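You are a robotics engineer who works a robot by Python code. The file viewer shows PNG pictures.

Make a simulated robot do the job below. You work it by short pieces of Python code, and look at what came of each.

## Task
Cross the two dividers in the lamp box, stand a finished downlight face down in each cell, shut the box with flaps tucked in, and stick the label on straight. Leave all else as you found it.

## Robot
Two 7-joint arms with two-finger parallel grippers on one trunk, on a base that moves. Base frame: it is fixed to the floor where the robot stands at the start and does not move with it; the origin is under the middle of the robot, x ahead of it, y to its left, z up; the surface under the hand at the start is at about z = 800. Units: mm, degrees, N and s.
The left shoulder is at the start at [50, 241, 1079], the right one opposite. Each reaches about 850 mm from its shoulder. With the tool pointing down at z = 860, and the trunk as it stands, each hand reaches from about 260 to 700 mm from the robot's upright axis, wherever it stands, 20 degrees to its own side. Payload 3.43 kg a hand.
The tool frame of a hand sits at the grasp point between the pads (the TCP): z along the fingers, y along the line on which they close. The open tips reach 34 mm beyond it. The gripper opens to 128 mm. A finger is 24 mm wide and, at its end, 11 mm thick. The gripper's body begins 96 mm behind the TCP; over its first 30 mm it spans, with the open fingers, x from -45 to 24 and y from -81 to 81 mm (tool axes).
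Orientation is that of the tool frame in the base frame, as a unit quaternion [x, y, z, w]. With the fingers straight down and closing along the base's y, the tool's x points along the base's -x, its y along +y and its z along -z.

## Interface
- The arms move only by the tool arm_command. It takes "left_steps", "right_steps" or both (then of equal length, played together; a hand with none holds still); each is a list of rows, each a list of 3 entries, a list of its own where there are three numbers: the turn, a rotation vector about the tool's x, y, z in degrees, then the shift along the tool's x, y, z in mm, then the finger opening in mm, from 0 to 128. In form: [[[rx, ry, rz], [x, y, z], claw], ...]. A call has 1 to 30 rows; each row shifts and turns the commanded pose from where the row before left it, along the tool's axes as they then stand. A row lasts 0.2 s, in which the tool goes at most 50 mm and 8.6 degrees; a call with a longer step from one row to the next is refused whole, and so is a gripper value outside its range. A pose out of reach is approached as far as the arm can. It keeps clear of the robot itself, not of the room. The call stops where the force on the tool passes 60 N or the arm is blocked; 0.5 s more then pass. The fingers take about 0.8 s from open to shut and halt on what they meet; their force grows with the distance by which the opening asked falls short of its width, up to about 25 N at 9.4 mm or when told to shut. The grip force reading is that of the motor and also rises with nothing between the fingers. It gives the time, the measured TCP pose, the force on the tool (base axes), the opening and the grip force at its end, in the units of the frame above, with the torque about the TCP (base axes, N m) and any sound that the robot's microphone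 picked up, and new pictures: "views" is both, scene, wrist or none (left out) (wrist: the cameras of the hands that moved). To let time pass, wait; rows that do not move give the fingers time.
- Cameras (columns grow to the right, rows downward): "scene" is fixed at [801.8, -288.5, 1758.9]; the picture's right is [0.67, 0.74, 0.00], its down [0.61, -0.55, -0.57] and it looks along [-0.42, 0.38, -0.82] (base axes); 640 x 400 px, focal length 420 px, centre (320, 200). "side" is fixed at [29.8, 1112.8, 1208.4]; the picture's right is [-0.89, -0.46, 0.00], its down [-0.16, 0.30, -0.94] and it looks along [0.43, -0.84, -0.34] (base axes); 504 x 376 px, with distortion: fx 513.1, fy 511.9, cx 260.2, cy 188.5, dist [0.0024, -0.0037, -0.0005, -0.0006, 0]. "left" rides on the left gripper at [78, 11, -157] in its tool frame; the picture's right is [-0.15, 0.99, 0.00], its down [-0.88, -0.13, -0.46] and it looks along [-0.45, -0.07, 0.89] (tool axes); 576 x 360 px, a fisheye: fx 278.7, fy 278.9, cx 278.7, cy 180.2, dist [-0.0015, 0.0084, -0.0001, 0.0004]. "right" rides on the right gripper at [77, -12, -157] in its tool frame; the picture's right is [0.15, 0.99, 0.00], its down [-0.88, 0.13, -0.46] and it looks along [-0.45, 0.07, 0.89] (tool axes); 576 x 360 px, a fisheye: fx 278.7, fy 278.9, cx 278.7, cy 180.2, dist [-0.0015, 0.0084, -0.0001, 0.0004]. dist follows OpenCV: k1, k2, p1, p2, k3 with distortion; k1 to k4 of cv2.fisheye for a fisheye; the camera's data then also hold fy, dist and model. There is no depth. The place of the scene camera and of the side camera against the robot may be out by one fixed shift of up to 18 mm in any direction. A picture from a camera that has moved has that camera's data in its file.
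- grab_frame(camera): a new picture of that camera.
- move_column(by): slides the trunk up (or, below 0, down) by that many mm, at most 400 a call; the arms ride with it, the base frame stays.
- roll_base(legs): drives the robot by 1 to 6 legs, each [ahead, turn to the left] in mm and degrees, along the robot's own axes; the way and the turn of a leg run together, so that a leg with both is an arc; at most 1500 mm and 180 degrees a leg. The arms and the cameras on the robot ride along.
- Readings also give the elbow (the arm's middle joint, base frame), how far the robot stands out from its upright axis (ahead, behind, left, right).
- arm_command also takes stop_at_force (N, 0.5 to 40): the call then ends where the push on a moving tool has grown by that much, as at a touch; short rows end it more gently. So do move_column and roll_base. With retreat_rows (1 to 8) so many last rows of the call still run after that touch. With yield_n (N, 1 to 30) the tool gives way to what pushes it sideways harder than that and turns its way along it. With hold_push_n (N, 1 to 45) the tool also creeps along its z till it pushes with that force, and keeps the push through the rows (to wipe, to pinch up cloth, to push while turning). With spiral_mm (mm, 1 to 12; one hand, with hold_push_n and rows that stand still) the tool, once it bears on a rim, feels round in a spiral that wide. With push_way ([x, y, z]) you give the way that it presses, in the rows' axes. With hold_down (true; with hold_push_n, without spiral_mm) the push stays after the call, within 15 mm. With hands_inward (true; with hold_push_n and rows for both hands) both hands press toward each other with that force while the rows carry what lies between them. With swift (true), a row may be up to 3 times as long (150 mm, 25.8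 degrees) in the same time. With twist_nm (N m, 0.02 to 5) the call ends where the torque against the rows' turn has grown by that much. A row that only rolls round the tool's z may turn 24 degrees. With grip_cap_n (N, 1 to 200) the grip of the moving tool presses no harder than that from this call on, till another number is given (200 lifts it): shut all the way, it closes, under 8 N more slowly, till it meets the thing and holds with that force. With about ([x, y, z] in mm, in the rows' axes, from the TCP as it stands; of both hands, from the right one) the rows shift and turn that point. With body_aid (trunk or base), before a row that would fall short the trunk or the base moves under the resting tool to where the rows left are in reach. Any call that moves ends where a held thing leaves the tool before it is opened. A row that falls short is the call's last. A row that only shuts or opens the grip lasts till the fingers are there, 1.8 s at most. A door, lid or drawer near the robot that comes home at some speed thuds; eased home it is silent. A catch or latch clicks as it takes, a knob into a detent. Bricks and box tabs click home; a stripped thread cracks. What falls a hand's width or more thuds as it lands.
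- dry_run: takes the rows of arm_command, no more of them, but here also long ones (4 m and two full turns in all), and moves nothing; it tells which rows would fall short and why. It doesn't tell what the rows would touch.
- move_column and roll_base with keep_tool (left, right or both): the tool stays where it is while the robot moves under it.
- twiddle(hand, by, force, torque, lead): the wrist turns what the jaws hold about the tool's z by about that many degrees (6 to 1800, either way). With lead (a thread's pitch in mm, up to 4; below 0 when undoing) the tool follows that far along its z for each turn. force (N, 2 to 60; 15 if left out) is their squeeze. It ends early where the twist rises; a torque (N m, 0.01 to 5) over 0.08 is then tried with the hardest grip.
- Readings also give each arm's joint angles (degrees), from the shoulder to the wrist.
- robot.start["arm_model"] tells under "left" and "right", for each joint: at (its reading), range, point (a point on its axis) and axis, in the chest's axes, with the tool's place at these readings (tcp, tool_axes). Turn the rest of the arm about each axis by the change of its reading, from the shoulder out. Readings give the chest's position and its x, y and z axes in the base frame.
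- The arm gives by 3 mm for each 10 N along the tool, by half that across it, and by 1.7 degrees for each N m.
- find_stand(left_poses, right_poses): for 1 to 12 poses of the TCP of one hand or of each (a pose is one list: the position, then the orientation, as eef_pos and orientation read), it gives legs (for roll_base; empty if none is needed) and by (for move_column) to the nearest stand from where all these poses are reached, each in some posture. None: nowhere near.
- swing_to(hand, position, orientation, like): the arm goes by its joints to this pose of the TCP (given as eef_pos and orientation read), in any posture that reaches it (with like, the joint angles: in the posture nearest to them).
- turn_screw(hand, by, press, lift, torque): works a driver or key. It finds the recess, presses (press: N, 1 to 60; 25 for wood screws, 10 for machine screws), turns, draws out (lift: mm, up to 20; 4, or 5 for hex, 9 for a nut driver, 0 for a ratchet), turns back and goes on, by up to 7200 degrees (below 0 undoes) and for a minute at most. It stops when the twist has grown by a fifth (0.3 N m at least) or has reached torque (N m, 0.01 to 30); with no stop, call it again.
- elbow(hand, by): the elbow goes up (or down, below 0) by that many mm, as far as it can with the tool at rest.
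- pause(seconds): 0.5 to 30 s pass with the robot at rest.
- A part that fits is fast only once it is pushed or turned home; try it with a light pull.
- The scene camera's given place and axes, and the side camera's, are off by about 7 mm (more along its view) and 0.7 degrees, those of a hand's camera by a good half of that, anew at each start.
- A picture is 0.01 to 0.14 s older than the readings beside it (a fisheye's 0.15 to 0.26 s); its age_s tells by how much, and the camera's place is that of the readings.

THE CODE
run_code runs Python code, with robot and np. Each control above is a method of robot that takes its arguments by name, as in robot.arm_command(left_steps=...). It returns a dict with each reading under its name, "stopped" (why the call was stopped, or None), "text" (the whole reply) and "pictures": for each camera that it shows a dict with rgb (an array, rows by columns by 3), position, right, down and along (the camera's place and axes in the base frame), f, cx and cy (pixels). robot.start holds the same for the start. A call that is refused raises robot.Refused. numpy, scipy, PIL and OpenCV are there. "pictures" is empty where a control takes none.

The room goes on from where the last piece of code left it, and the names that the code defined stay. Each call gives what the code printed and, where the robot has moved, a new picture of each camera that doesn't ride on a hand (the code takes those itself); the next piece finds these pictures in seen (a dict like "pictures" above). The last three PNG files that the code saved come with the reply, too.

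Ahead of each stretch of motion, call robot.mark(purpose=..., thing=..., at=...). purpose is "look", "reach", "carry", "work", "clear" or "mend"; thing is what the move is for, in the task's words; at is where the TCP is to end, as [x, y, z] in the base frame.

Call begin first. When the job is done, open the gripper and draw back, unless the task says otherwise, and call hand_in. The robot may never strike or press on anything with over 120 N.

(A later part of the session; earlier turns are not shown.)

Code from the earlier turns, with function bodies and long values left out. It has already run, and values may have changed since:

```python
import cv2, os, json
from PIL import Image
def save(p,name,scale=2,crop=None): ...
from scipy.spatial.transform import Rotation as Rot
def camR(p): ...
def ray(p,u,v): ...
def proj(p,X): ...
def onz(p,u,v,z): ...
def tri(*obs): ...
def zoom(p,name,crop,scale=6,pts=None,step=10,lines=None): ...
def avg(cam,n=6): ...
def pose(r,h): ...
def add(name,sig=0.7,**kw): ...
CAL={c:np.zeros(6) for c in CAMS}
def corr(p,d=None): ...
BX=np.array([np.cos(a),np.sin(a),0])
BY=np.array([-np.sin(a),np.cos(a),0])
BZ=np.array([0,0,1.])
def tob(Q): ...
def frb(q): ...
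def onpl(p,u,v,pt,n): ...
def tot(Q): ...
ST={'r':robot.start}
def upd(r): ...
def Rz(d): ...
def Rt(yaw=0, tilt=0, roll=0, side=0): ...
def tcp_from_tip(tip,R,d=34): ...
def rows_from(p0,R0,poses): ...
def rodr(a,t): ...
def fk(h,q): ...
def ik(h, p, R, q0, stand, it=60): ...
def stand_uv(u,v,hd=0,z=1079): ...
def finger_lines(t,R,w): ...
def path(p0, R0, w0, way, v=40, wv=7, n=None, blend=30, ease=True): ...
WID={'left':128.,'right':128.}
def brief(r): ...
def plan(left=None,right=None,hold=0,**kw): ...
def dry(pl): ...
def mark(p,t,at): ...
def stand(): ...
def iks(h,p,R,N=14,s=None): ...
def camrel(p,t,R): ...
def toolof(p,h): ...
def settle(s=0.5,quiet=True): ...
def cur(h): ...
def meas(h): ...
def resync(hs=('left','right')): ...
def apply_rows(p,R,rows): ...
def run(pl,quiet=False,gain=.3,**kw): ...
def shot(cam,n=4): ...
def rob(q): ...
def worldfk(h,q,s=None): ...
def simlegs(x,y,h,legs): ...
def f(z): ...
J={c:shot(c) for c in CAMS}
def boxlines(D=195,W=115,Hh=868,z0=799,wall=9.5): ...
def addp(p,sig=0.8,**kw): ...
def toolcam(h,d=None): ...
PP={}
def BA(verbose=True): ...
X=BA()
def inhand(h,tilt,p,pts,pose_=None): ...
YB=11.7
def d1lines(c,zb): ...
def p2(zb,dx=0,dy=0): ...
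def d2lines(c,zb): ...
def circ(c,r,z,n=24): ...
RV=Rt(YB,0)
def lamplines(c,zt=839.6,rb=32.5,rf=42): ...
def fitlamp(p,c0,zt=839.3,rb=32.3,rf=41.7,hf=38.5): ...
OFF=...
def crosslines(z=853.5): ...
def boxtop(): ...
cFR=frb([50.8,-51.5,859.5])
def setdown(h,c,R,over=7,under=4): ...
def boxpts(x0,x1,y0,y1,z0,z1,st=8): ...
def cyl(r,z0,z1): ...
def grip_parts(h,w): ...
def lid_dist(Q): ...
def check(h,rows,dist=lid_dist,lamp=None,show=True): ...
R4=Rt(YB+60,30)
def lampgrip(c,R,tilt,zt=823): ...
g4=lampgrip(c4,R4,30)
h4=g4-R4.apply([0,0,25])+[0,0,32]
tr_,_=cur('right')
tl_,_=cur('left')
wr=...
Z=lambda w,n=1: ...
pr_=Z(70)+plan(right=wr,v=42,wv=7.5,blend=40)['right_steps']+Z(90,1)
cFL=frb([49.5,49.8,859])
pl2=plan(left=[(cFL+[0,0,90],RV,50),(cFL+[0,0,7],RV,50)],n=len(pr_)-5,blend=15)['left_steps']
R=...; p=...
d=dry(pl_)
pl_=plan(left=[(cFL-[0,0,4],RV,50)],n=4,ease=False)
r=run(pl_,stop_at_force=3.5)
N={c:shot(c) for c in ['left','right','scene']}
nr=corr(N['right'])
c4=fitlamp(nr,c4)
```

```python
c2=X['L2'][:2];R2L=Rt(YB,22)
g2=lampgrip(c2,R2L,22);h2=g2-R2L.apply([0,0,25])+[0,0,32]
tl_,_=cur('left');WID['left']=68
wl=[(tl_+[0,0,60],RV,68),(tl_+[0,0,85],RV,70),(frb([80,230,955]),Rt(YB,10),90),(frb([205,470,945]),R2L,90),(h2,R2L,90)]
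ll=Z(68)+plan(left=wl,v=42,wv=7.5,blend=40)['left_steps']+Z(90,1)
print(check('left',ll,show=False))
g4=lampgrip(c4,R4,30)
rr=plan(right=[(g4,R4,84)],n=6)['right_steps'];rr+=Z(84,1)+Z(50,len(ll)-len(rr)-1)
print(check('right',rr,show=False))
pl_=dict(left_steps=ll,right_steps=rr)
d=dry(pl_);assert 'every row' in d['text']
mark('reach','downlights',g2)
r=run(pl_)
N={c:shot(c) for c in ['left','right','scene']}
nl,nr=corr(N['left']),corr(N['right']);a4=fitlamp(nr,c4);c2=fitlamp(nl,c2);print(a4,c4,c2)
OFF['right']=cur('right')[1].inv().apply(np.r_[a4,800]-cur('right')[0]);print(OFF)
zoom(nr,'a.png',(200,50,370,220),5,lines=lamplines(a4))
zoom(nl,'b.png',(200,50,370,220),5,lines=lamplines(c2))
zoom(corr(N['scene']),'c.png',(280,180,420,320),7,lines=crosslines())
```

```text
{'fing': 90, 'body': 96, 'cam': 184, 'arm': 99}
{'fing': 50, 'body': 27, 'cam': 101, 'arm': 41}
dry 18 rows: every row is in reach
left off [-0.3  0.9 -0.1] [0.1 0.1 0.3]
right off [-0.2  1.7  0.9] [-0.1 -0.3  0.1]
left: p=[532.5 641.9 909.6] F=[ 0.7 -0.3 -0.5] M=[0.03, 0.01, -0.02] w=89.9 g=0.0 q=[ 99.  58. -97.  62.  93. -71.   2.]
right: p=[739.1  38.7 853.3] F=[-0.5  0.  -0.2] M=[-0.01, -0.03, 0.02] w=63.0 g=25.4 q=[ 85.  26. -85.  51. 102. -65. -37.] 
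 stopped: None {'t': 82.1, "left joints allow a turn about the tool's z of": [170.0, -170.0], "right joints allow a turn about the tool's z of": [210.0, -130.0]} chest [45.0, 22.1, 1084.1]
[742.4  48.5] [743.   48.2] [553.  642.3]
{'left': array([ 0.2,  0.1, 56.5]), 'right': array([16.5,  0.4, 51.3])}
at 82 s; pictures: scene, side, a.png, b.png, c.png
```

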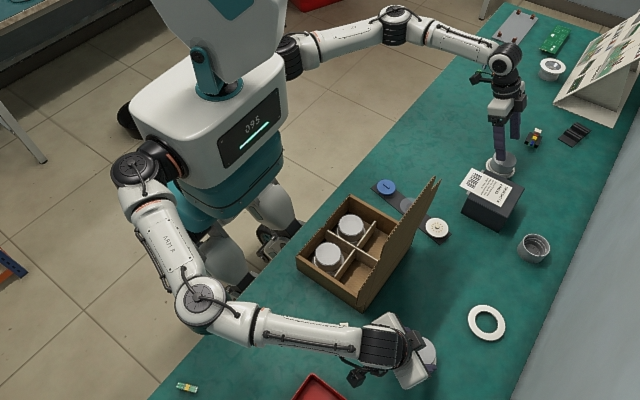

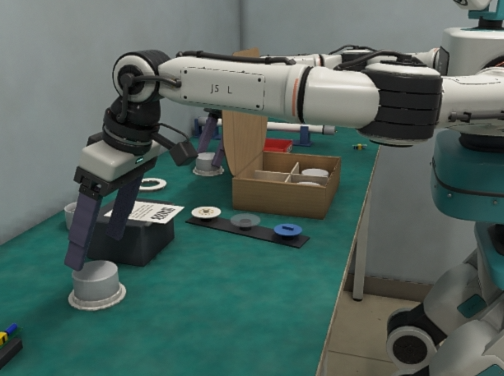

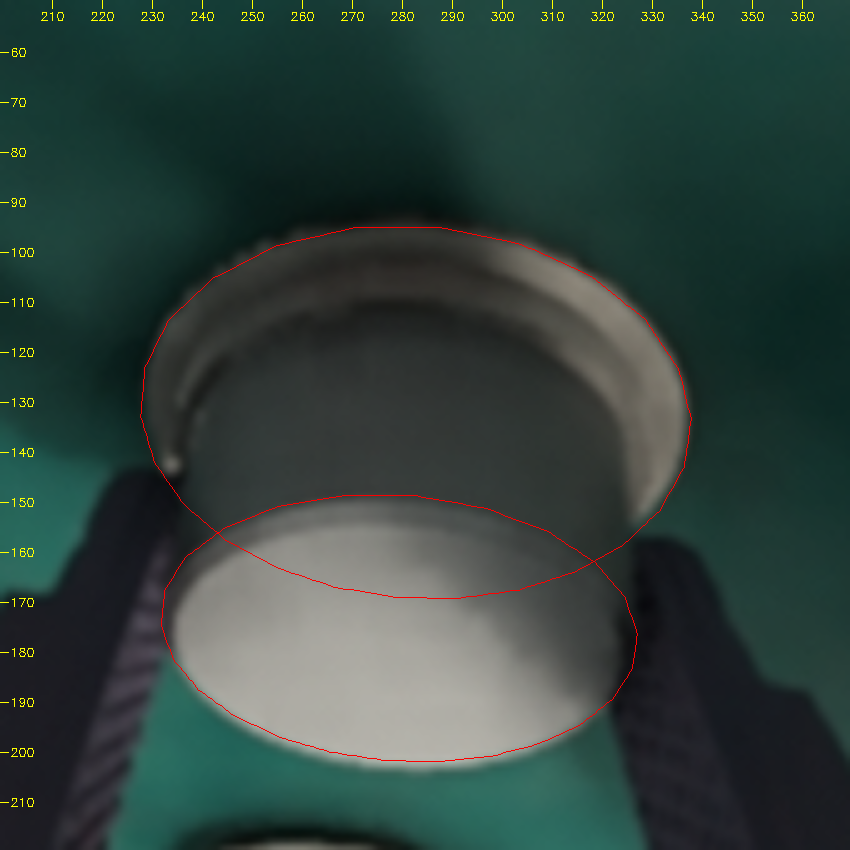

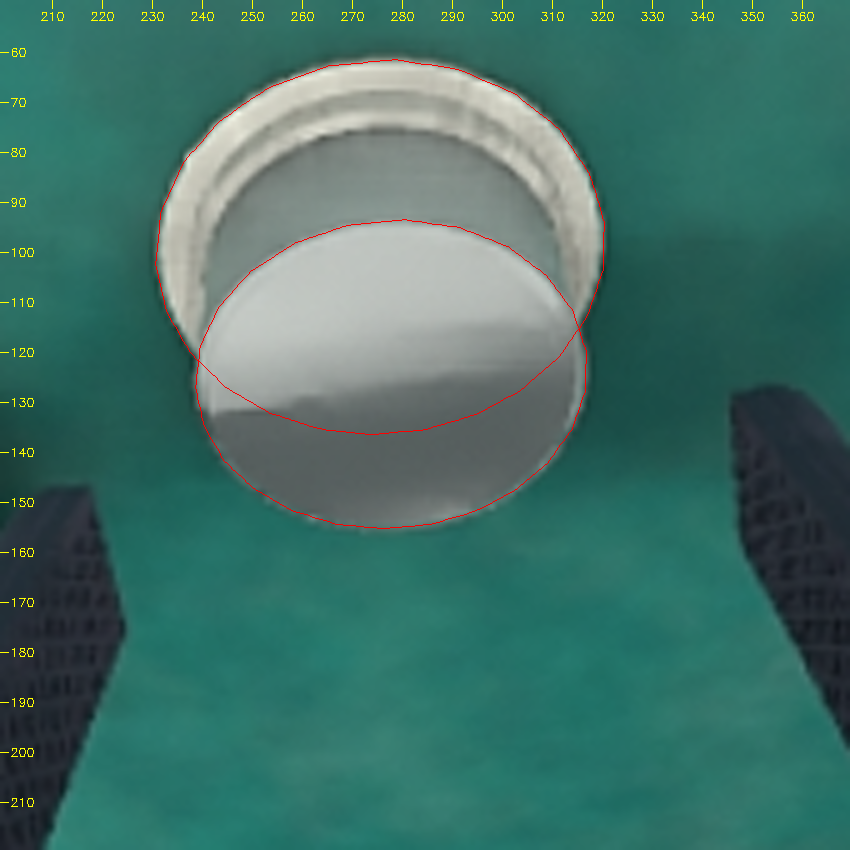

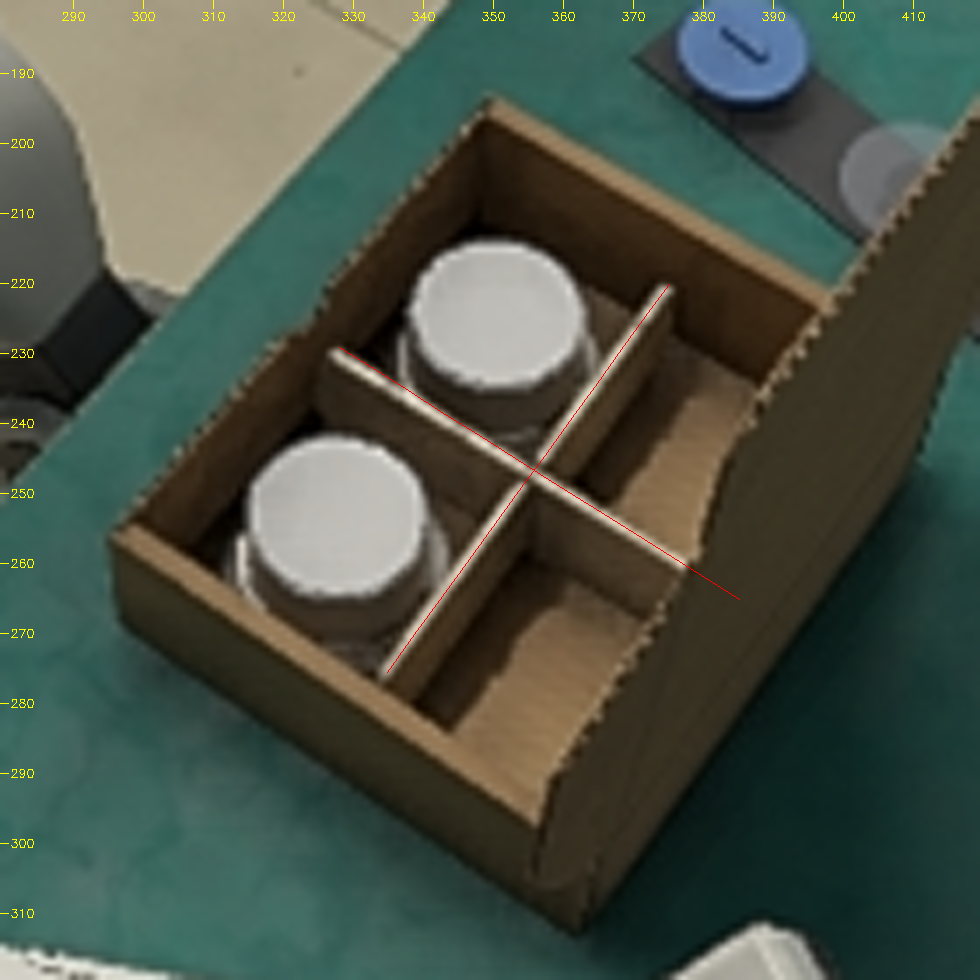

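```python
def tcp_for(h,c,R): return np.asarray(c)-R.apply(OFF[h])
R4b=Rt(YB,30)
cBR=tcp_for('right',frb([146,-51.5,803]),R4b)
tr_,Rr_=cur('right')
wr=[(tr_+[0,0,45]-15*BY,R4,50),(frb([280,-275,930]),R4,50),(frb([105,-255,945]),Rt(YB+28,30),50),(cBR+[0,0,90]-25*BX-10*BY,R4b,50),(cBR+[0,0,74]-1*BX,R4b,50)]
WID['right']=50
rr=plan(right=wr,v=40,wv=7.5,blend=40)['right_steps']+Z(50)
lampP=OFF['right']+R4.inv().apply(np.array(circ([0,0],42,0)))
print(check('right',[[a,b,63] for a,b,c in rr],lamp=lampP,show=False))
g2=lampgrip(c2,R2L,22)
ll=plan(left=[(g2,R2L,84)],n=6)['left_steps'];ll+=Z(84,1)+Z(50,len(rr)-len(ll)-1)
pl_=dict(left_steps=ll,right_steps=rr)
d=dry(pl_);assert 'every row' in d['text']
mark('carry','downlight',cBR)
r=run(pl_)
N={c:shot(c) for c in ['left','right','scene']}
nl,nr=corr(N['left']),corr(N['right']);a2=fitlamp(nl,c2);print(a2,c2)
OFF['left']=cur('left')[1].inv().apply(np.r_[a2,800]-cur('left')[0]);print(OFF)
t,R=cur('right');cc=t+R.apply(OFF['right'])
zoom(nr,'a.png',(150,30,450,270),4,lines=crosslines()+boxtop()+lamplines(cc,cc[2]+39.5)+[circ(cc,41.5,853.5)],step=20)
zoom(nl,'b.png',(200,50,370,220),5,lines=lamplines(a2))
```

```text
{'fing': 34, 'body': 31, 'cam': 105, 'arm': 49, 'lamp': 7}
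dry 17 rows: every row is in reach
left off [-0.3 -0.2 -0.7] [-0.3  0.1 -0.2]
right off [ 0.7 -0.8  1.2] [-0.4 -0.5  0. ]
left: p=[543.8 640.2 853.8] F=[ 1.  -0.7 -0.6] M=[-0.03, -0.03, 0.02] w=62.6 g=24.7 q=[ 92.  56. -98.  60.  93. -64.   2.]
right: p=[521.7  73.7 930.9] F=[ 0.5 -0.2 -1.6] M=[-0.02, -0.01, 0.02] w=63.0 g=25.2 q=[ 98.  26. -90. 116.  68. -90.  91.] 
 stopped: None {'t': 85.8, "left joints allow a turn about the tool's z of": [170.0, -170.0], "right joints allow a turn about the tool's z of": [90.0, -270.0]} chest [44.9, 22.1, 1089.9]
[552.6 641.9] [553.  642.3]
{'left': array([12.2, -0.3, 53.6]), 'right': array([16.5,  0.4, 51.3])}
at 86 s; pictures: scene, side, a.png, b.png
```

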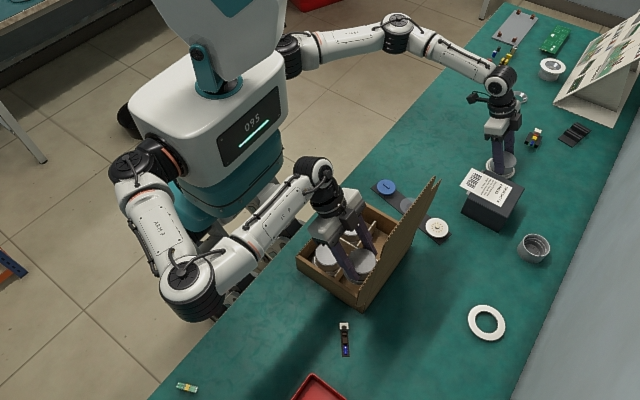

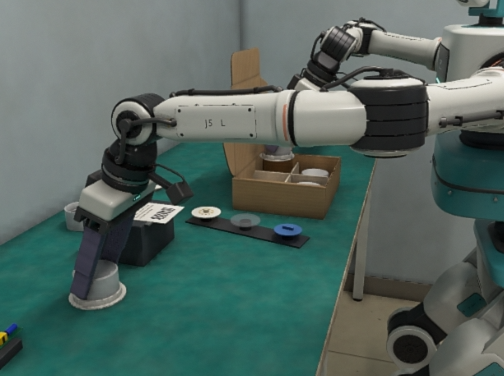

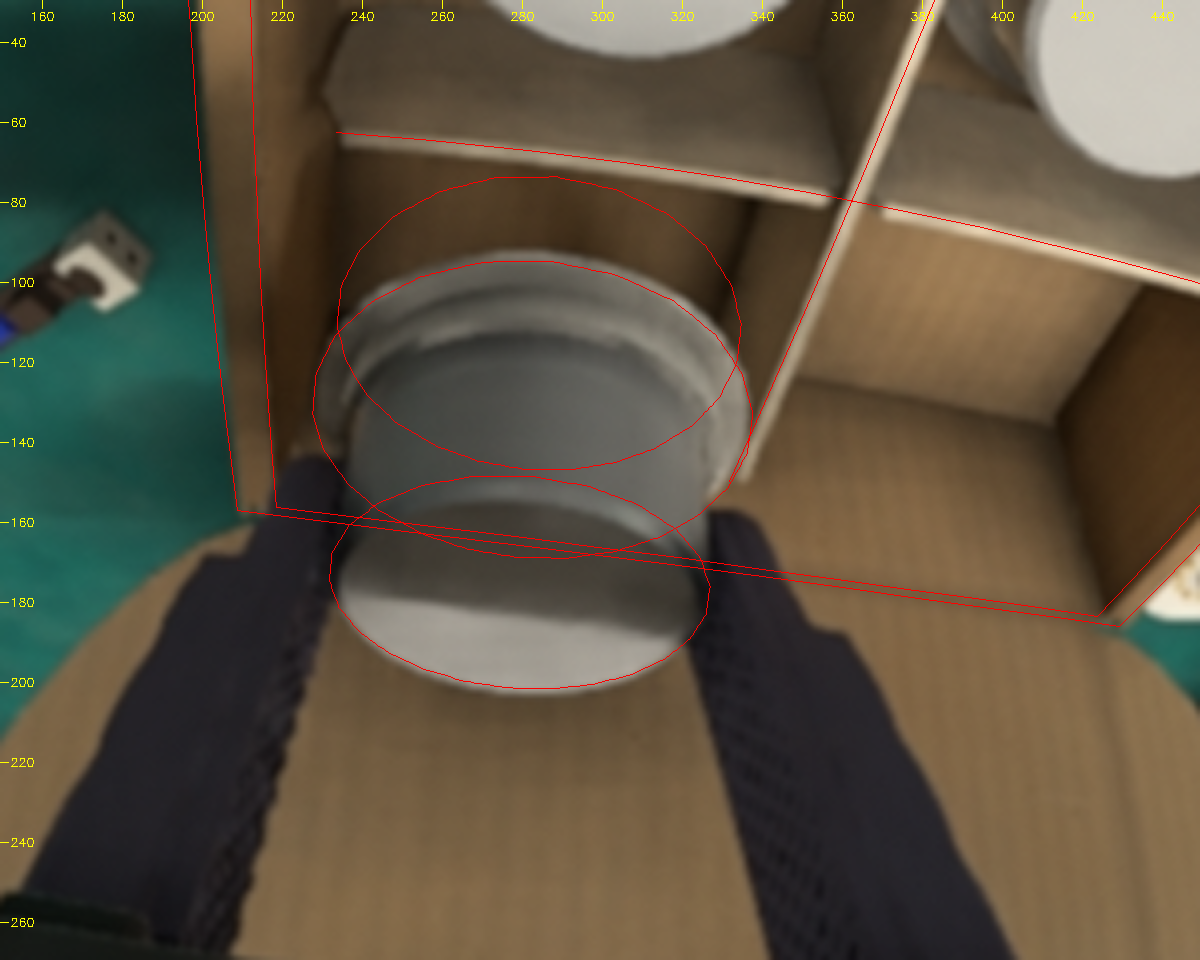

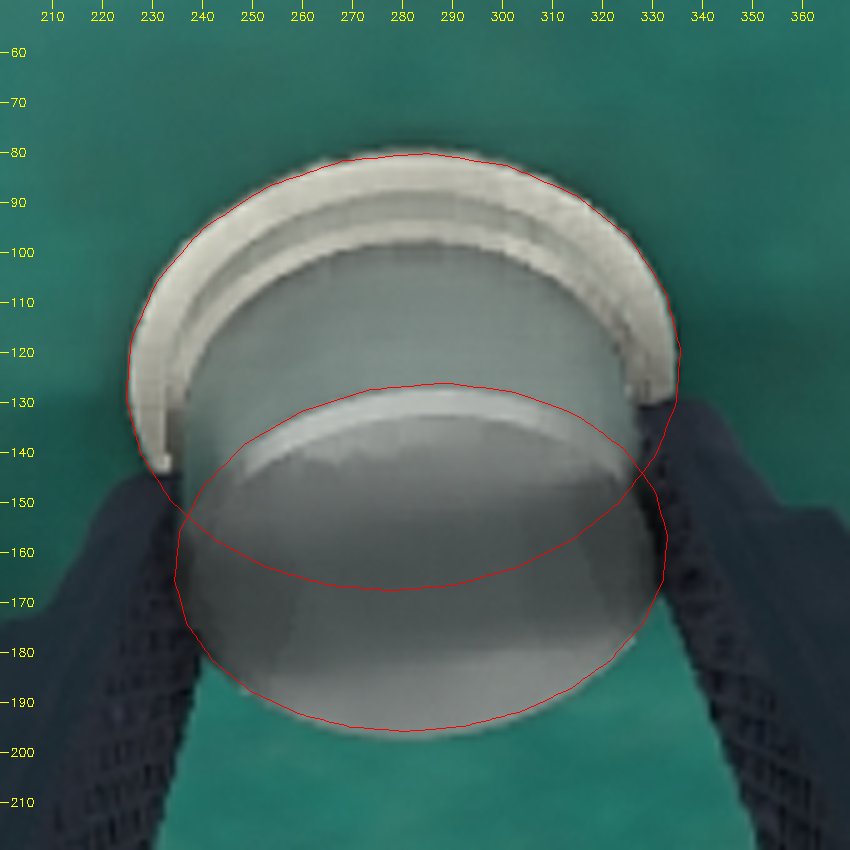

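```python
cBR=tcp_for('right',frb([147.5,-51.2,803]),R4b)
tl_,_=cur('left');WID['left']=50
wl=[(tl_+[0,0,70]-10*BX,R2L,50),(frb([150,450,945]),R2L,50),(frb([95,260,945]),R2L,50)]
ll=plan(left=wl,v=40,blend=40)['left_steps']
lampL=OFF['left']+R2L.inv().apply(np.array(circ([0,0],42,0)))
print(check('left',[[a,b,63] for a,b,c in ll],lamp=lampL,show=False))
rr=plan(right=[(cBR+[0,0,66],R4b,50),(cBR+[0,0,7],R4b,50)],n=6,blend=3)['right_steps'];rr+=Z(50,len(ll)-len(rr))
pl_=dict(left_steps=ll,right_steps=rr)
d=dry(pl_);assert 'every row' in d['text']
mark('carry','downlight',cBR)
r=run(pl_)
assert not r['stopped'] and r['right_force'][2]<0.3
r=run(plan(right=[(cBR-[0,0,4],R4b,50)],n=4,ease=False),stop_at_force=3.5);print(tob(meas('right')[0]),tob(cBR))
N={c:shot(c) for c in ['left','right','scene']}
zoom(corr(N['left']),'a.png',(0,30,300,300),4,lines=crosslines()+boxtop(),step=20)
```

```text
{'fing': 93, 'body': 119, 'cam': 228, 'arm': 194, 'lamp': 89}
dry 11 rows: every row is in reach
left off [-1.4 -0.3  0.5] [ 0.   0.1 -0.1]
right off [-0.   0.9 -0.1] [-0.1 -0.1 -0. ]
left: p=[418.5 371.7 945.5] F=[ 0.1 -0.3 -2.5] M=[0.03, 0.01, 0.0] w=62.6 g=25.1 q=[109.  63. -94. 125.  85. -84.  60.]
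right: p=[523.3  76.2 862.6] F=[ 0.  -0.4 -1.6] M=[0.0, 0.01, 0.03] w=63.0 g=24.9 q=[ 92.  25. -95. 115.  60. -87.  93.] 
 stopped: None {'t': 88.6, "left joints allow a turn about the tool's z of": [230.0, -110.0], "right joints allow a turn about the tool's z of": [100.0, -280.0]} chest [44.5, 21.5, 1080.1]
right off [-0.7  0.7  4.2] [-0.1 -0.4  0.1]
left: p=[418.3 371.7 946. ] F=[ 0.2  0.9 -2.6] M=[0.0, 0.0, -0.01] w=62.6 g=24.9 q=[109.  63. -94. 125.  85. -84.  60.]
right: p=[522.6  76.  855.9] F=[-0.4 -0.9 -0.9] M=[0.05, 0.03, -0.03] w=63.0 g=25.0 q=[ 91.  25. -95. 115.  58. -87.  94.] 
 stopped: stopped in row 4 (right hand): the force on the tool changed by as much as was asked; the commanded pose now lies on the row's line, as far along as the tool got {'t': 90.0, "right joints allow a turn about the tool's z of": [100.0, -280.0], 'stopped in row 4 (right hand)': "the force on the tool changed by as much as was asked; the commanded pose now lies on the row's line, as far along as the tool got"} chest [44.3, 21.5, 1080.1]
[135.6 -50.7 855.9] [136.1 -51.6 855.7]
at 90 s; pictures: scene, side, a.png
```

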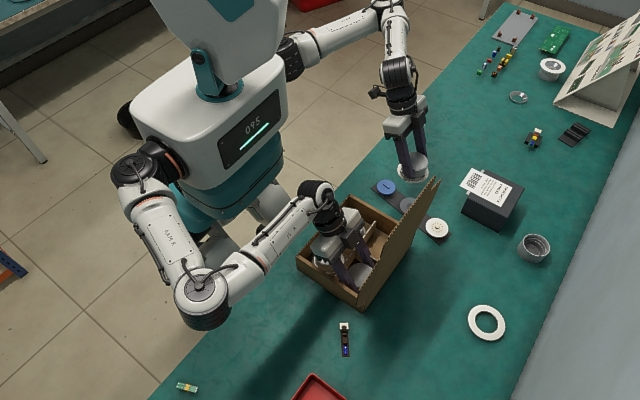

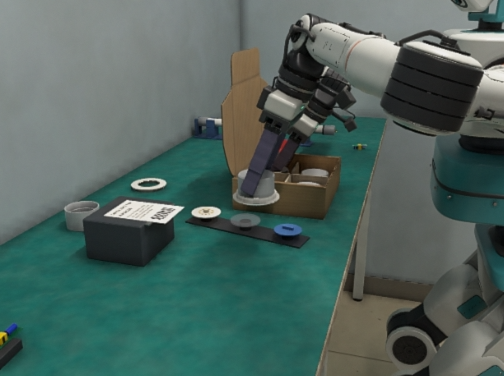

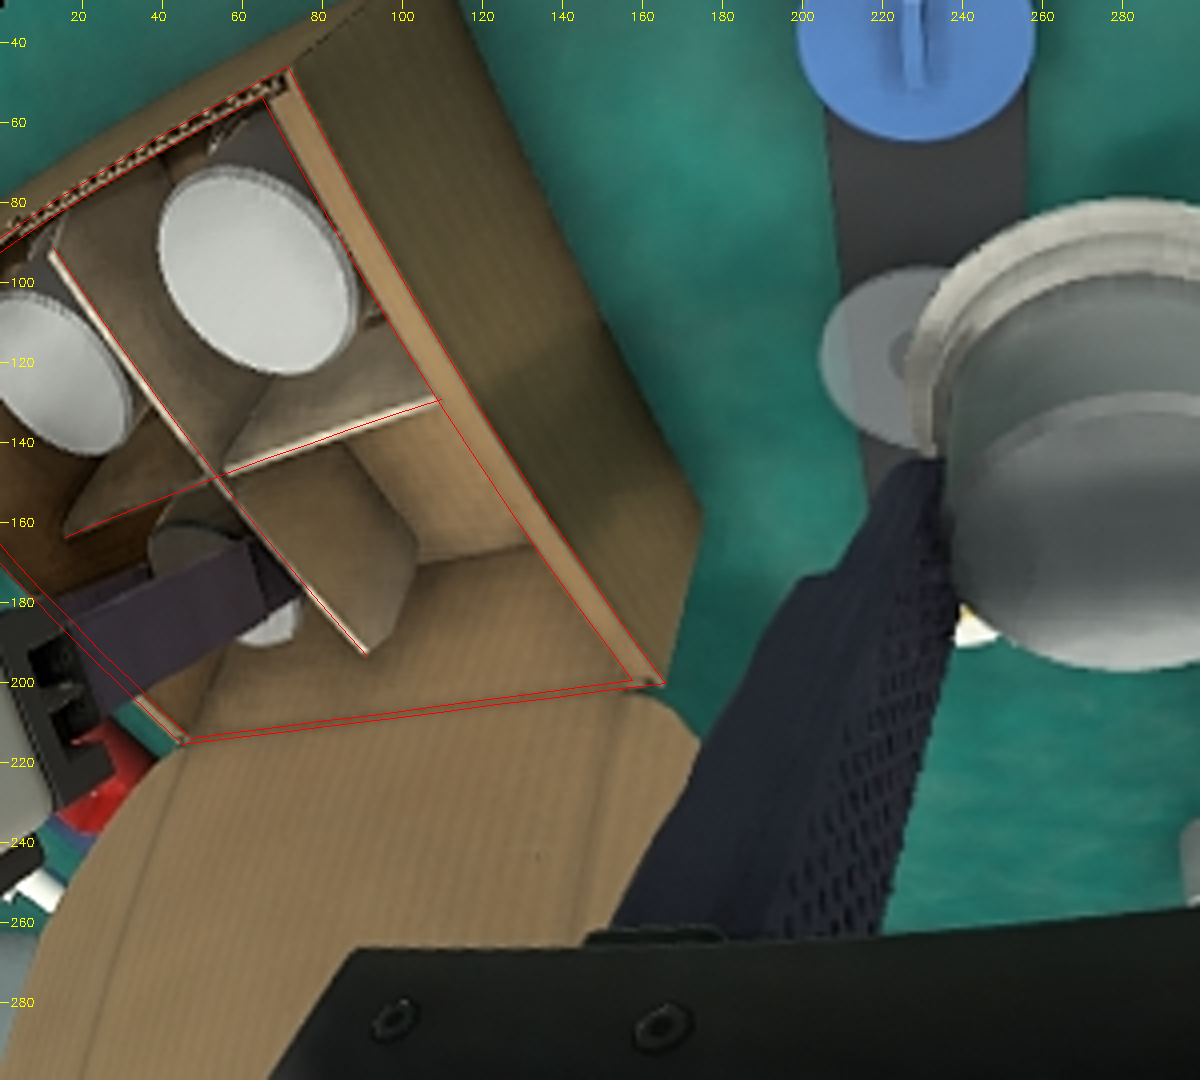

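```python
jr=corr(J['right'],CAL['right']+PP[id(J['right'])]);jl=corr(J['left'],CAL['left']+PP[id(J['left'])])
sdJ=corr(J['side']);scJ=corr(J['scene'])
print('R wing corner',tob(tri((jr,14,150.7),(jl,54,283.5),(sdJ,267.3,82.5),(scJ,357.5,290))[0]),tri((jr,14,150.7),(jl,54,283.5),(sdJ,267.3,82.5),(scJ,357.5,290))[1])
print('L wing corner',tob(tri((sdJ,221.3,104.5),(scJ,441,178.5))[0]))
print('R lid corner',tob(tri((jr,45,225),(sdJ,259.5,74))[0]))
print('R crease end',tob(tri((jr,48,216),(sdJ,260.5,77.5))[0]))
for lean in (1.2,):
    nrm=np.cos(np.radians(lean))*BX-np.sin(np.radians(lean))*BZ;pt=frb([193,0,868])
    for nm,u,v in[('w0',129,48),('w1',123,45.5),('w2',115,44.7),('w3',103,47),('w4',88,53),('w5',71,62),('w6',14,150.7),('w7',48,216),('lid',45,225),('crease a',132,58),('crease b',90,121),('crease c',52,209),('flap0',49,229),('flapcr',85,250),('flap1',33,285),('flap2',37,303),('flap3',53,309),('Lcrease',137,252),('hinge',134,57),('hinge2',164,155)]:
        print(nm,tob(onpl(jr,u,v,pt,nrm)))
    for nm,u,v in[('Lcr',220,175),('Lcr2',216,245),('Rcr',103,192),('Rcr2',84,262),('hinge',160,182),('Lw',229,176),('Lw',238,183),('Lw',244,190)]: print('L',nm,tob(onpl(jl,u,v,pt,nrm)))
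zoom(N['scene'],'a.png',(340,165,450,320),7)
```

```text
R wing corner [ 196.5 -161.9 1030.5] [1.8, 1.1, 1.2, 2.2]
L wing corner [ 199.7  162.6 1031.4]
R lid corner [ 200.2  -99.8 1058.4]
R crease end [ 198.4 -101.6 1050.8]
w0 [ 193.1 -113.8  874.2]
w1 [ 193.3 -123.7  883.1]
w2 [ 193.6 -133.6  895. ]
w3 [ 193.9 -144.2  912.4]
w4 [ 194.4 -153.8  932.6]
w5 [ 194.8 -162.2  953.5]
w6 [ 196.4 -162.2 1032.4]
w7 [ 196.9 -104.  1052.7]
lid [ 197.  -103.9 1060. ]
crease a [ 193.1 -100.   873.8]
crease b [ 195.  -104.5  964.4]
crease c [ 196.7 -102.3 1046.3]
flap0 [ 197.   -97.6 1061. ]
flapcr [ 197.   -35.2 1061.3]
flap1 [ 198.   -97.8 1105.7]
flap2 [ 198.3  -88.1 1118.7]
flap3 [ 198.3  -64.5 1121.7]
Lcrease [ 196.4  101.7 1029.6]
hinge [193.  -98.1 869.7]
hinge2 [193.1  93.8 872.8]
L Lcr [193.1 101.4 870.7]
L Lcr2 [195.2 101.5 975.4]
L Rcr [ 193.1 -102.9  872.8]
L Rcr2 [ 195.6 -103.   993.6]
L hinge [193.    7.  868.8]
L Lw [193.1 114.6 874.5]
L Lw [193.4 127.6 888.3]
L Lw [193.7 135.9 900.8]
at 90 s; pictures: a.png
```

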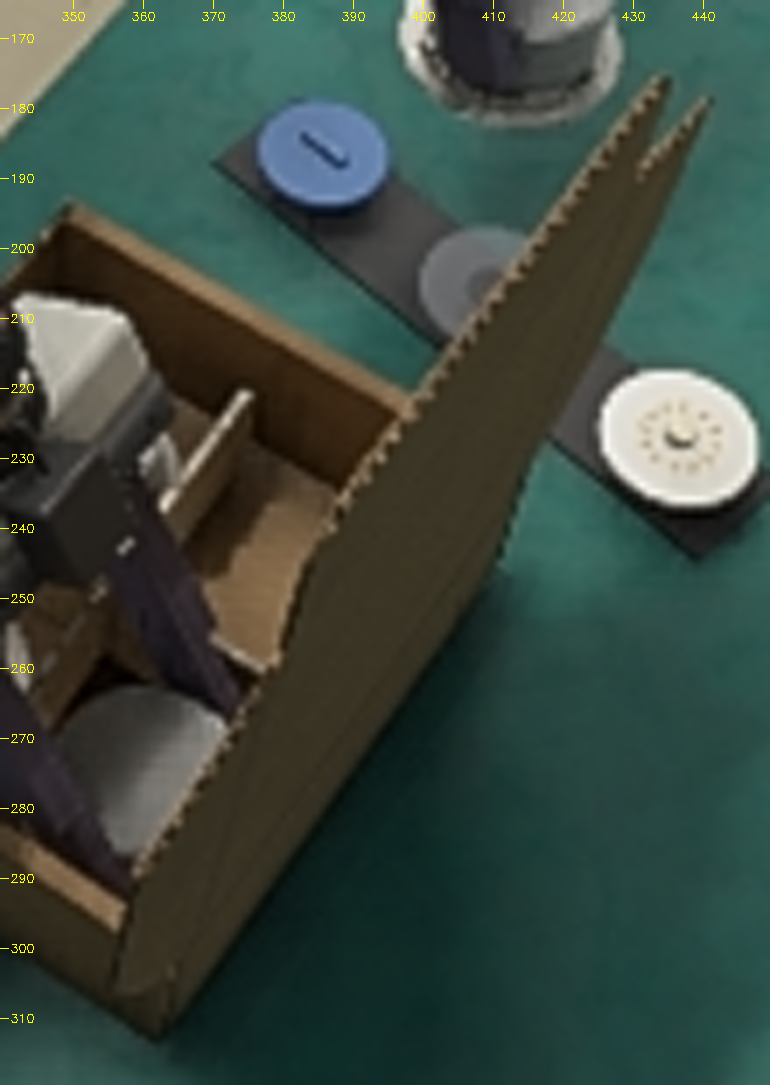

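```python
HX,HZ,WY=194.3,869.5,102.3
RB=Rot.from_matrix(np.array([BX,BY,BZ]).T)
def lidaxes(th):
    t=np.radians(th);es=np.array([-np.cos(t),0,np.sin(t)]);en=np.array([-np.sin(t),0,-np.cos(t)]) # en: inner side
    return es,en
def wingpose(h,th,ph,s=140,d=32,al=0):
    sg=1 if h=='left' else -1;es,en=lidaxes(th);p=np.radians(ph)
    ed=np.cos(p)*np.array([0,sg,0])+np.sin(p)*en
    tip=np.array([HX,sg*WY,HZ])+s*es+d*ed
    a=np.radians(al);z=-es*np.cos(a)-ed*np.sin(a);x=ed*np.cos(a)-es*np.sin(a);y=np.cross(z,x)
    R=RB*Rot.from_matrix(np.array([x,y,z]).T)
    return tcp_from_tip(frb(tip),R),R
s0=stand()
def st_(back,up=0): return (s0[0]-back*np.cos(np.radians(s0[2])),s0[1]-back*np.sin(np.radians(s0[2])),s0[2],1080+up)
for back,up in[(0,0),(0,100),(60,100),(100,100),(200,0),(200,100)]:
    print('back',back,'up',up)
    for h in('right','left'):
        q=np.array(ST['r'][h+'_joint angles'])
        for th,ph in[(91,0),(91,90),(60,90),(45,90),(30,90)]:
            p,R=wingpose(h,th,ph);q,e,pts=ik(h,p,R,q,st_(back,up),it=40)
            print('  ',h,th,ph,q.round(),round(e),'wrist',tob(pts[5]).round(),'elb',tob(pts[3]).round())
im=N['scene']['rgb'].astype(float)[170:320,350:445];im=np.clip((im-35)*8,0,255).astype(np.uint8);Image.fromarray(cv2.resize(im,None,fx=7,fy=7,interpolation=cv2.INTER_CUBIC)).save('a.png')
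```

```text
back 0 up 0
   right 91 0 [ 123.   19. -110.   64.  122.  -97.  -47.] 0 wrist [ 201. -134. 1279.] elb [ -29. -323. 1236.]
   right 91 90 [ 124.   19. -108.   72.  123.  -96.   51.] 0 wrist [ 169. -102. 1280.] elb [ -33. -322. 1243.]
   right 60 90 [ 126.   35. -100.  126.   91.  -83.   92.] 0 wrist [ -38. -102. 1209.] elb [ -66. -401. 1235.]
   right 45 90 [ 126.   30. -105.  143.   70.  -86.  117.] 6 wrist [-116. -101. 1138.] elb [ -55. -377. 1241.]
   right 30 90 [ 122.   11. -120.  143.   48. -101.  147.] 90 wrist [-135.  -74. 1051.] elb [ -20. -282. 1236.]
   left 91 0 [ 122.   15. -110.   59.  122.  -98.  -51.] 0 wrist [ 201.  134. 1279.] elb [ -41.  306. 1233.]
   left 91 90 [ 123.   16. -108.   68.  123.  -96.   47.] 0 wrist [ 169.  102. 1280.] elb [ -46.  308. 1241.]
   left 60 90 [125.  34. -99. 124.  90. -82.  88.] 0 wrist [ -38.  102. 1209.] elb [ -84.  399. 1231.]
   left 45 90 [ 124.   31. -104.  143.   68.  -85.  113.] 0 wrist [-118.  102. 1137.] elb [ -74.  384. 1231.]
   left 30 90 [ 120.   14. -120.  143.   43. -100.  141.] 90 wrist [-133.   79. 1050.] elb [ -35.  304. 1225.]
back 0 up 100
   right 91 0 [ 110.   24. -105.   74.  110.  -90.  -41.] 0 wrist [ 201. -134. 1279.] elb [  -9. -349. 1276.]
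   right 91 90 [ 112.   23. -104.   81.  111.  -89.   57.] 0 wrist [ 169. -102. 1280.] elb [ -10. -344. 1283.]
   right 60 90 [ 110.   34. -103.  131.   71.  -83.  101.] 0 wrist [ -38. -102. 1209.] elb [ -28. -397. 1265.]
   right 45 90 [ 105.   26. -114.  143.   45.  -93.  125.] 11 wrist [-112. -100. 1136.] elb [  -4. -358. 1248.]
   right 30 90 [  97.    8. -134.  143.   24. -112.  147.] 12 wrist [-171.  -99. 1044.] elb [  23. -264. 1203.]
   left 91 0 [ 110.   20. -105.   70.  111.  -90.  -45.] 0 wrist [ 201.  134. 1279.] elb [ -23.  334. 1276.]
   left 91 90 [ 111.   20. -104.   78.  111.  -89.   53.] 0 wrist [ 169.  102. 1280.] elb [ -24.  332. 1282.]
   left 60 90 [ 108.   34. -102.  130.   71.  -82.   97.] 0 wrist [ -38.  102. 1209.] elb [ -49.  398. 1260.]
   left 45 90 [ 103.   28. -112.  143.   43.  -92.  119.] 2 wrist [-117.  102. 1137.] elb [ -28.  371. 1236.]
   left 30 90 [  90.   16. -129.  143.   14. -111.  133.] 11 wrist [-172.  100. 1044.] elb [  -1.  314. 1168.]
back 60 up 100
   right 91 0 [ 107.   14. -105.   51.  110.  -93.  -54.] 0 wrist [ 201. -134. 1279.] elb [ -51. -297. 1263.]
   right 91 90 [ 108.   15. -105.   61.  111.  -91.   45.] 0 wrist [ 169. -102. 1280.] elb [ -54. -303. 1271.]
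   right 60 90 [ 105.   34. -100.  119.   69.  -81.   90.] 0 wrist [ -38. -102. 1209.] elb [ -82. -398. 1245.]
   right 45 90 [  98.   32. -108.  134.   42.  -89.  109.] 0 wrist [-118. -102. 1137.] elb [ -71. -390. 1212.]
   right 30 90 [  73.   31. -108.  137.    3. -105.  107.] 0 wrist [-177. -102. 1047.] elb [ -81. -384. 1091.]
   left 91 0 [ 106.    9. -105.   44.  110.  -94.  -58.] 0 wrist [ 201.  134. 1279.] elb [ -64.  275. 1259.]
   left 91 90 [ 108.   12. -105.   57.  111.  -92.   41.] 0 wrist [ 169.  102. 1280.] elb [ -68.  286. 1269.]
   left 60 90 [103.  33. -99. 118.  69. -80.  86.] 0 wrist [ -38.  102. 1209.] elb [-102.  394. 1240.]
   left 45 90 [  95.   33. -105.  133.   41.  -87.  104.] 0 wrist [-118.  102. 1137.] elb [ -97.  395. 1200.]
   left 30 90 [  49.   35.  -86.  137.   -8. -100.   84.] 0 wrist [-177.  102. 1047.] elb [-164.  400. 1007.]
back 100 up 100
   right 91 0 [ 102.    1. -103.   21.  107.  -98.  -68.] 0 wrist [ 201. -134. 1279.] elb [ -82. -225. 1240.]
   right 91 90 [ 105.    7. -105.   42.  110.  -94.   35.] 0 wrist [ 169. -102. 1280.] elb [ -86. -260. 1258.]
   right 60 90 [102.  33. -98. 111.  69. -80.  83.] 0 wrist [ -38. -102. 1209.] elb [-115. -392. 1233.]
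   right 45 90 [  94.   34. -103.  127.   41.  -86.  101.] 0 wrist [-118. -102. 1137.] elb [-113. -398. 1192.]
   right 30 90 [ 66.  34. -97. 131.   2. -98.  97.] 0 wrist [-177. -102. 1047.] elb [-139. -400. 1067.]
   left 91 0 [100.  -7. -98.   8. 100. -99. -77.] 7 wrist [ 194.  136. 1279.] elb [ -99.  183. 1230.]
   left 91 90 [ 104.    2. -104.   35.  110.  -95.   30.] 0 wrist [ 169.  102. 1280.] elb [ -99.  234. 1252.]
   left 60 90 [101.  32. -97. 109.  69. -79.  79.] 0 wrist [ -38.  102. 1209.] elb [-136.  386. 1229.]
   left 45 90 [  91.   34. -100.  126.   40.  -84.   96.] 0 wrist [-118.  102. 1137.] elb [-139.  399. 1181.]
   left 30 90 [ 60.  35. -91. 131.  -1. -94.  90.] 0 wrist [-177.  102. 1047.] elb [-178.  403. 1048.]
back 200 up 0
   right 91 0 [107.  -6. -98.   3. 101. -94. -79.] 108 wrist [  89. -153. 1259.] elb [-195. -191. 1169.]
   right 91 90 [ 109.   -2. -100.   17.  105.  -95.   22.] 87 wrist [  80. -122. 1264.] elb [-195. -212. 1179.]
   right 60 90 [110.  23. -96.  81.  82. -80.  61.] 0 wrist [ -38. -102. 1209.] elb [-207. -349. 1176.]
   right 45 90 [103.  31. -95. 105.  57. -79.  80.] 0 wrist [-118. -102. 1137.] elb [-213. -388. 1140.]
   right 30 90 [ 90.  34. -97. 119.  27. -85.  93.] 0 wrist [-177. -102. 1047.] elb [-212. -399. 1078.]
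   left 91 0 [ 107.   -8. -101.    3.  105.  -93.  -81.] 118 wrist [  78.  151. 1255.] elb [-207.  178. 1166.]
   left 91 90 [ 109.   -4. -100.   17.  106.  -94.   19.] 96 wrist [  70.  121. 1262.] elb [-208.  199. 1178.]
   left 60 90 [109.  22. -94.  79.  82. -79.  56.] 0 wrist [ -38.  102. 1209.] elb [-225.  336. 1172.]
   left 45 90 [101.  31. -93. 104.  56. -77.  76.] 0 wrist [-118.  102. 1137.] elb [-234.  379. 1132.]
   left 30 90 [ 87.  34. -93. 118.  25. -81.  88.] 0 wrist [-177.  102. 1047.] elb [-240.  396. 1063.]
back 200 up 100
   right 91 0 [ 99.  -6. -93.   3.  95. -89. -79.] 88 wrist [ 109. -150. 1269.] elb [-185. -189. 1224.]
   right 91 90 [ 99.  -3. -93.  17.  95. -90.  22.] 66 wrist [ 100. -118. 1273.] elb [-183. -210. 1229.]
   right 60 90 [ 95.  25. -93.  86.  68. -77.  66.] 0 wrist [ -38. -102. 1209.] elb [-195. -359. 1206.]
   right 45 90 [ 85.  31. -92. 106.  40. -78.  83.] 0 wrist [-118. -102. 1137.] elb [-208. -389. 1156.]
   right 30 90 [ 64.  33. -87. 113.   6. -82.  87.] 0 wrist [-177. -102. 1047.] elb [-237. -396. 1063.]
   left 91 0 [ 98.  -8. -96.   3.  99. -87. -81.] 98 wrist [  98.  148. 1267.] elb [-198.  176. 1222.]
   left 91 90 [ 99.  -4. -94.  17.  96. -89.  20.] 75 wrist [  90.  117. 1271.] elb [-196.  198. 1229.]
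   left 60 90 [ 95.  24. -92.  84.  68. -75.  61.] 0 wrist [ -38.  102. 1209.] elb [-214.  346. 1203.]
   left 45 90 [ 84.  31. -90. 104.  40. -76.  78.] 0 wrist [-118.  102. 1137.] elb [-232.  380. 1149.]
   left 30 90 [ 63.  33. -85. 112.   6. -78.  84.] 0 wrist [-177.  102. 1047.] elb [-265.  389. 1058.]
at 90 s; pictures: a.png
```

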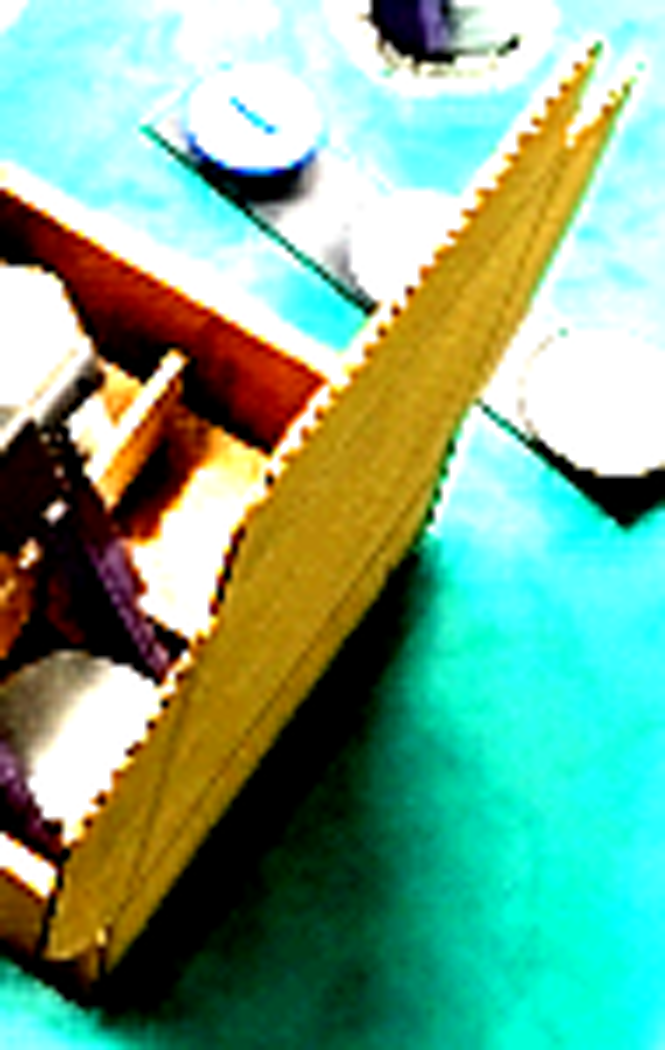

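```python
tr_,_=cur('right');WID['right']=68
wr=[(tr_+[0,0,60]-8*BX,R4b,68),(tr_+[0,0,85]-20*BX,R4b,66),(frb([100,-190,950]),Rt(YB+35,15),45),(frb([170,-275,945]),Rt(YB+80,0),24)]
rr=Z(68)+plan(right=wr,v=42,wv=7.5,blend=40)['right_steps']
print(check('right',rr,show=False))
cBL=tcp_for('left',frb([145.5,50.5,803]),R2L)
wl=[(cBL+[0,0,88]-25*BX+25*BY,R2L,50),(cBL+[0,0,74]-1*BX,R2L,50)]
l2=plan(left=wl,n=len(rr)-5,blend=25)['left_steps']
ll=Z(50,5)+l2
print(check('left',[[a,b,63] for a,b,c in ll],lamp=lampL,show=False))
pl_=dict(left_steps=ll+Z(50),right_steps=rr+Z(24))
d=dry(pl_);assert 'every row' in d['text']
mark('carry','downlight',cBL)
r=run(pl_)
N={c:shot(c) for c in ['left','right','scene']}
nl=corr(N['left'])
t,R=cur('left');cc=t+R.apply(OFF['left'])
zoom(nl,'a.png',(120,20,420,260),4,lines=crosslines()+boxtop()+lamplines(cc,cc[2]+39.5)+[circ(cc,41.5,853.5)],step=20)
```

```text
{'fing': 30, 'body': 59, 'cam': 158, 'arm': 121}
{'fing': 35, 'body': 59, 'cam': 161, 'arm': 106, 'lamp': 8}
dry 17 rows: every row is in reach
left off [ 1.   0.6 -0.2] [ 0.  -0.  -0.1]
right off [-0.  -0.3  0.6] [-0.6  0.1 -0.1]
left: p=[503.2 176.1 931.1] F=[ 0.2  0.3 -2.2] M=[0.02, 0.0, 0.03] w=62.6 g=24.9 q=[105.  22. -94. 106.  82. -84.  82.]
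right: p=[ 601.8 -136.9  945.6] F=[-0.3  0.9  0.1] M=[0.02, 0.02, 0.04] w=24.0 g=0.2 q=[  97.   48.  -82.   87.   95. -104.  -38.] 
 stopped: None {'t': 94.7, "left joints allow a turn about the tool's z of": [250.0, -90.0], "right joints allow a turn about the tool's z of": [210.0, -130.0]} chest [45.8, 21.8, 1081.0]
at 95 s; pictures: scene, side, a.png
```

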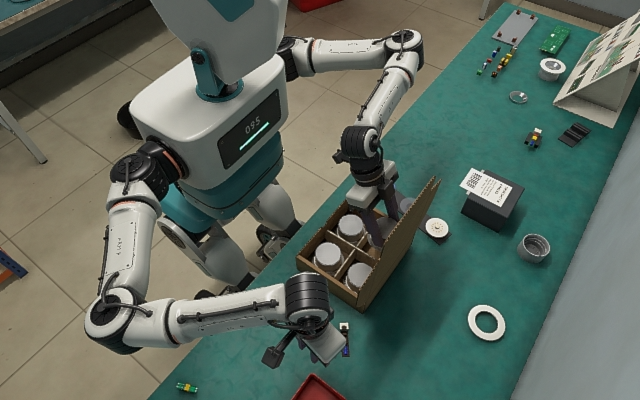

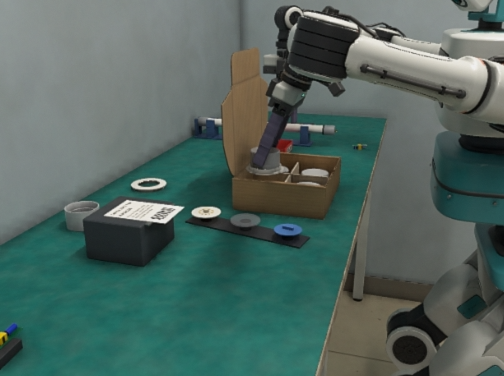

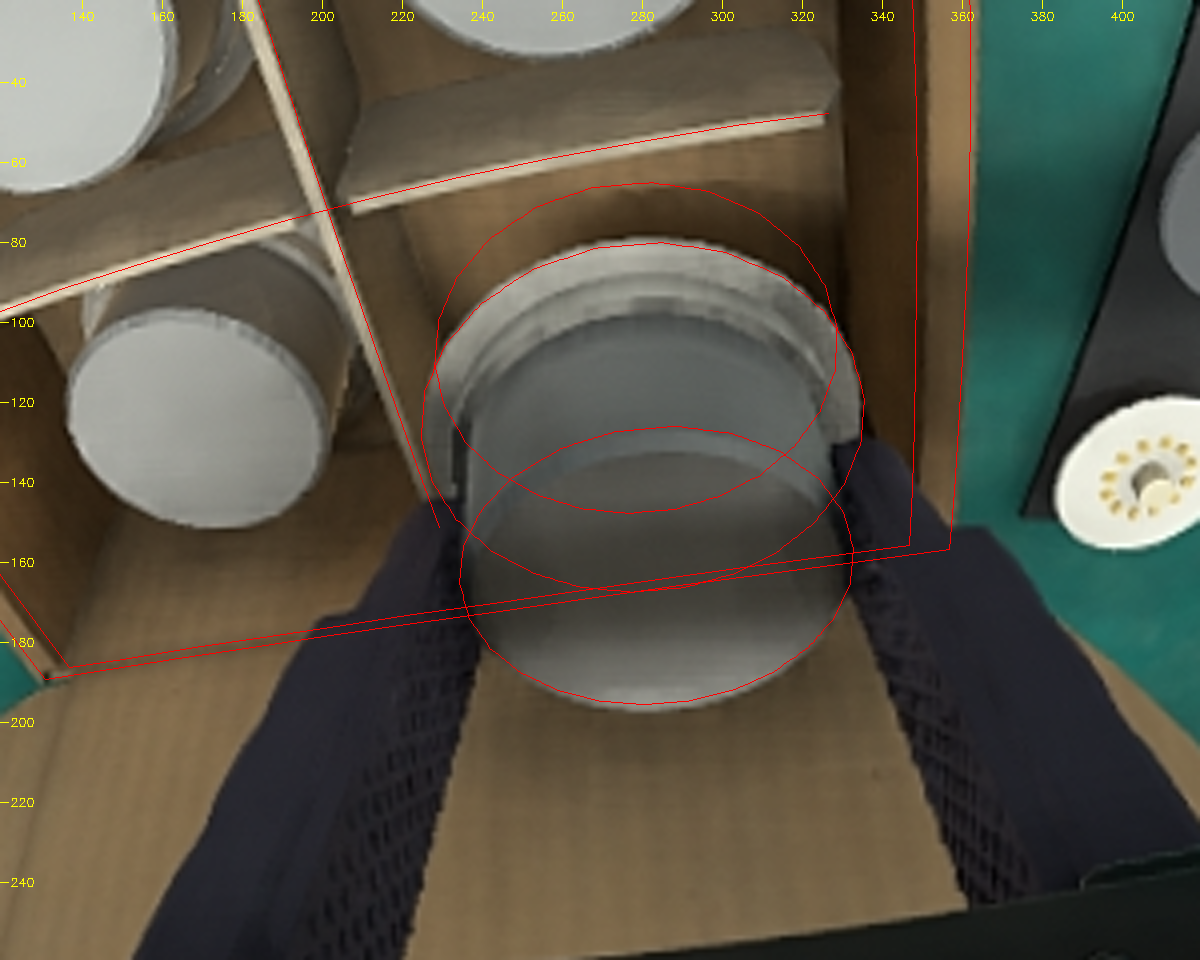

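```python
cBL=tcp_for('left',frb([145.8,50.5,803]),R2L)
pl_=plan(left=[(cBL+[0,0,66],R2L,50),(cBL+[0,0,7],R2L,50)],n=5,blend=3)
r=run(pl_,quiet=True)
assert not r['stopped'] and r['left_force'][2]<0.3
r=run(plan(left=[(cBL-[0,0,4],R2L,50)],n=4,ease=False),stop_at_force=3.5);print(tob(meas('left')[0]),tob(cBL))
assert abs(meas('left')[0][2]-cBL[2])<3
tl_,_=cur('left');WID['left']=68
wl=[(tl_+[0,0,60]-8*BX,R2L,68),(tl_+[0,0,85]-20*BX,R2L,66),(frb([100,190,950]),Rt(YB-35,12),45),(frb([170,275,945]),Rt(YB-80,0),24)]
ll=Z(68)+plan(left=wl,v=42,wv=7.5,blend=40)['left_steps']
print(check('left',ll,show=False))
pl_=dict(left_steps=ll);d=dry(pl_);assert 'every row' in d['text']
mark('clear','downlight',frb([170,275,945]))
r=run(pl_)
N={c:shot(c) for c in ['left','right','scene']}
zoom(corr(N['scene']),'a.png',(280,160,450,320),6,lines=crosslines()+boxtop())
```

```text
left off [-0.3 -0.4  3.6] [-0.1 -0.  -0.1]
left: p=[503.2 175.3 856.9] F=[-0.3  0.4  0.6] M=[0.05, 0.04, 0.01] w=62.6 g=24.8 q=[  98.   22. -100.  107.   73.  -79.   86.]
right: p=[ 601.7 -137.   945.6] F=[0.7 0.1 0.3] M=[0.02, -0.01, 0.05] w=24.0 g=0.1 q=[  97.   48.  -82.   87.   95. -104.  -38.] 
 stopped: stopped in row 4 (left hand): the force on the tool changed by as much as was asked; the commanded pose now lies on the row's line, as far along as the tool got {'t': 97.6, "left joints allow a turn about the tool's z of": [260.0, -90.0], 'stopped in row 4 (left hand)': "the force on the tool changed by as much as was asked; the commanded pose now lies on the row's line, as far along as the tool got"} chest [45.7, 21.7, 1080.6]
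[136.7  50.5 856.9] [137.   50.8 857.3]
{'fing': 32, 'body': 56, 'cam': 156, 'arm': 100}
dry 16 rows: every row is in reach
left off [-0.3  1.3  0.4] [ 0.1 -0.3  0.2]
left: p=[490.  403.2 945.4] F=[-0.2 -0.2  0. ] M=[-0.02, -0.03, 0.01] w=28.4 g=0.0 q=[103.  44. -92.  83.  99. -99. -42.]
right: p=[ 601.7 -136.9  945.7] F=[-0.7 -0.3  0.1] M=[-0.02, 0.02, -0.02] w=24.0 g=0.1 q=[  98.   48.  -82.   87.   95. -104.  -38.] 
 stopped: None {'t': 102.0, "left joints allow a turn about the tool's z of": [130.0, -210.0]} chest [44.6, 22.2, 1077.3]
at 102 s; pictures: scene, side, a.png
```

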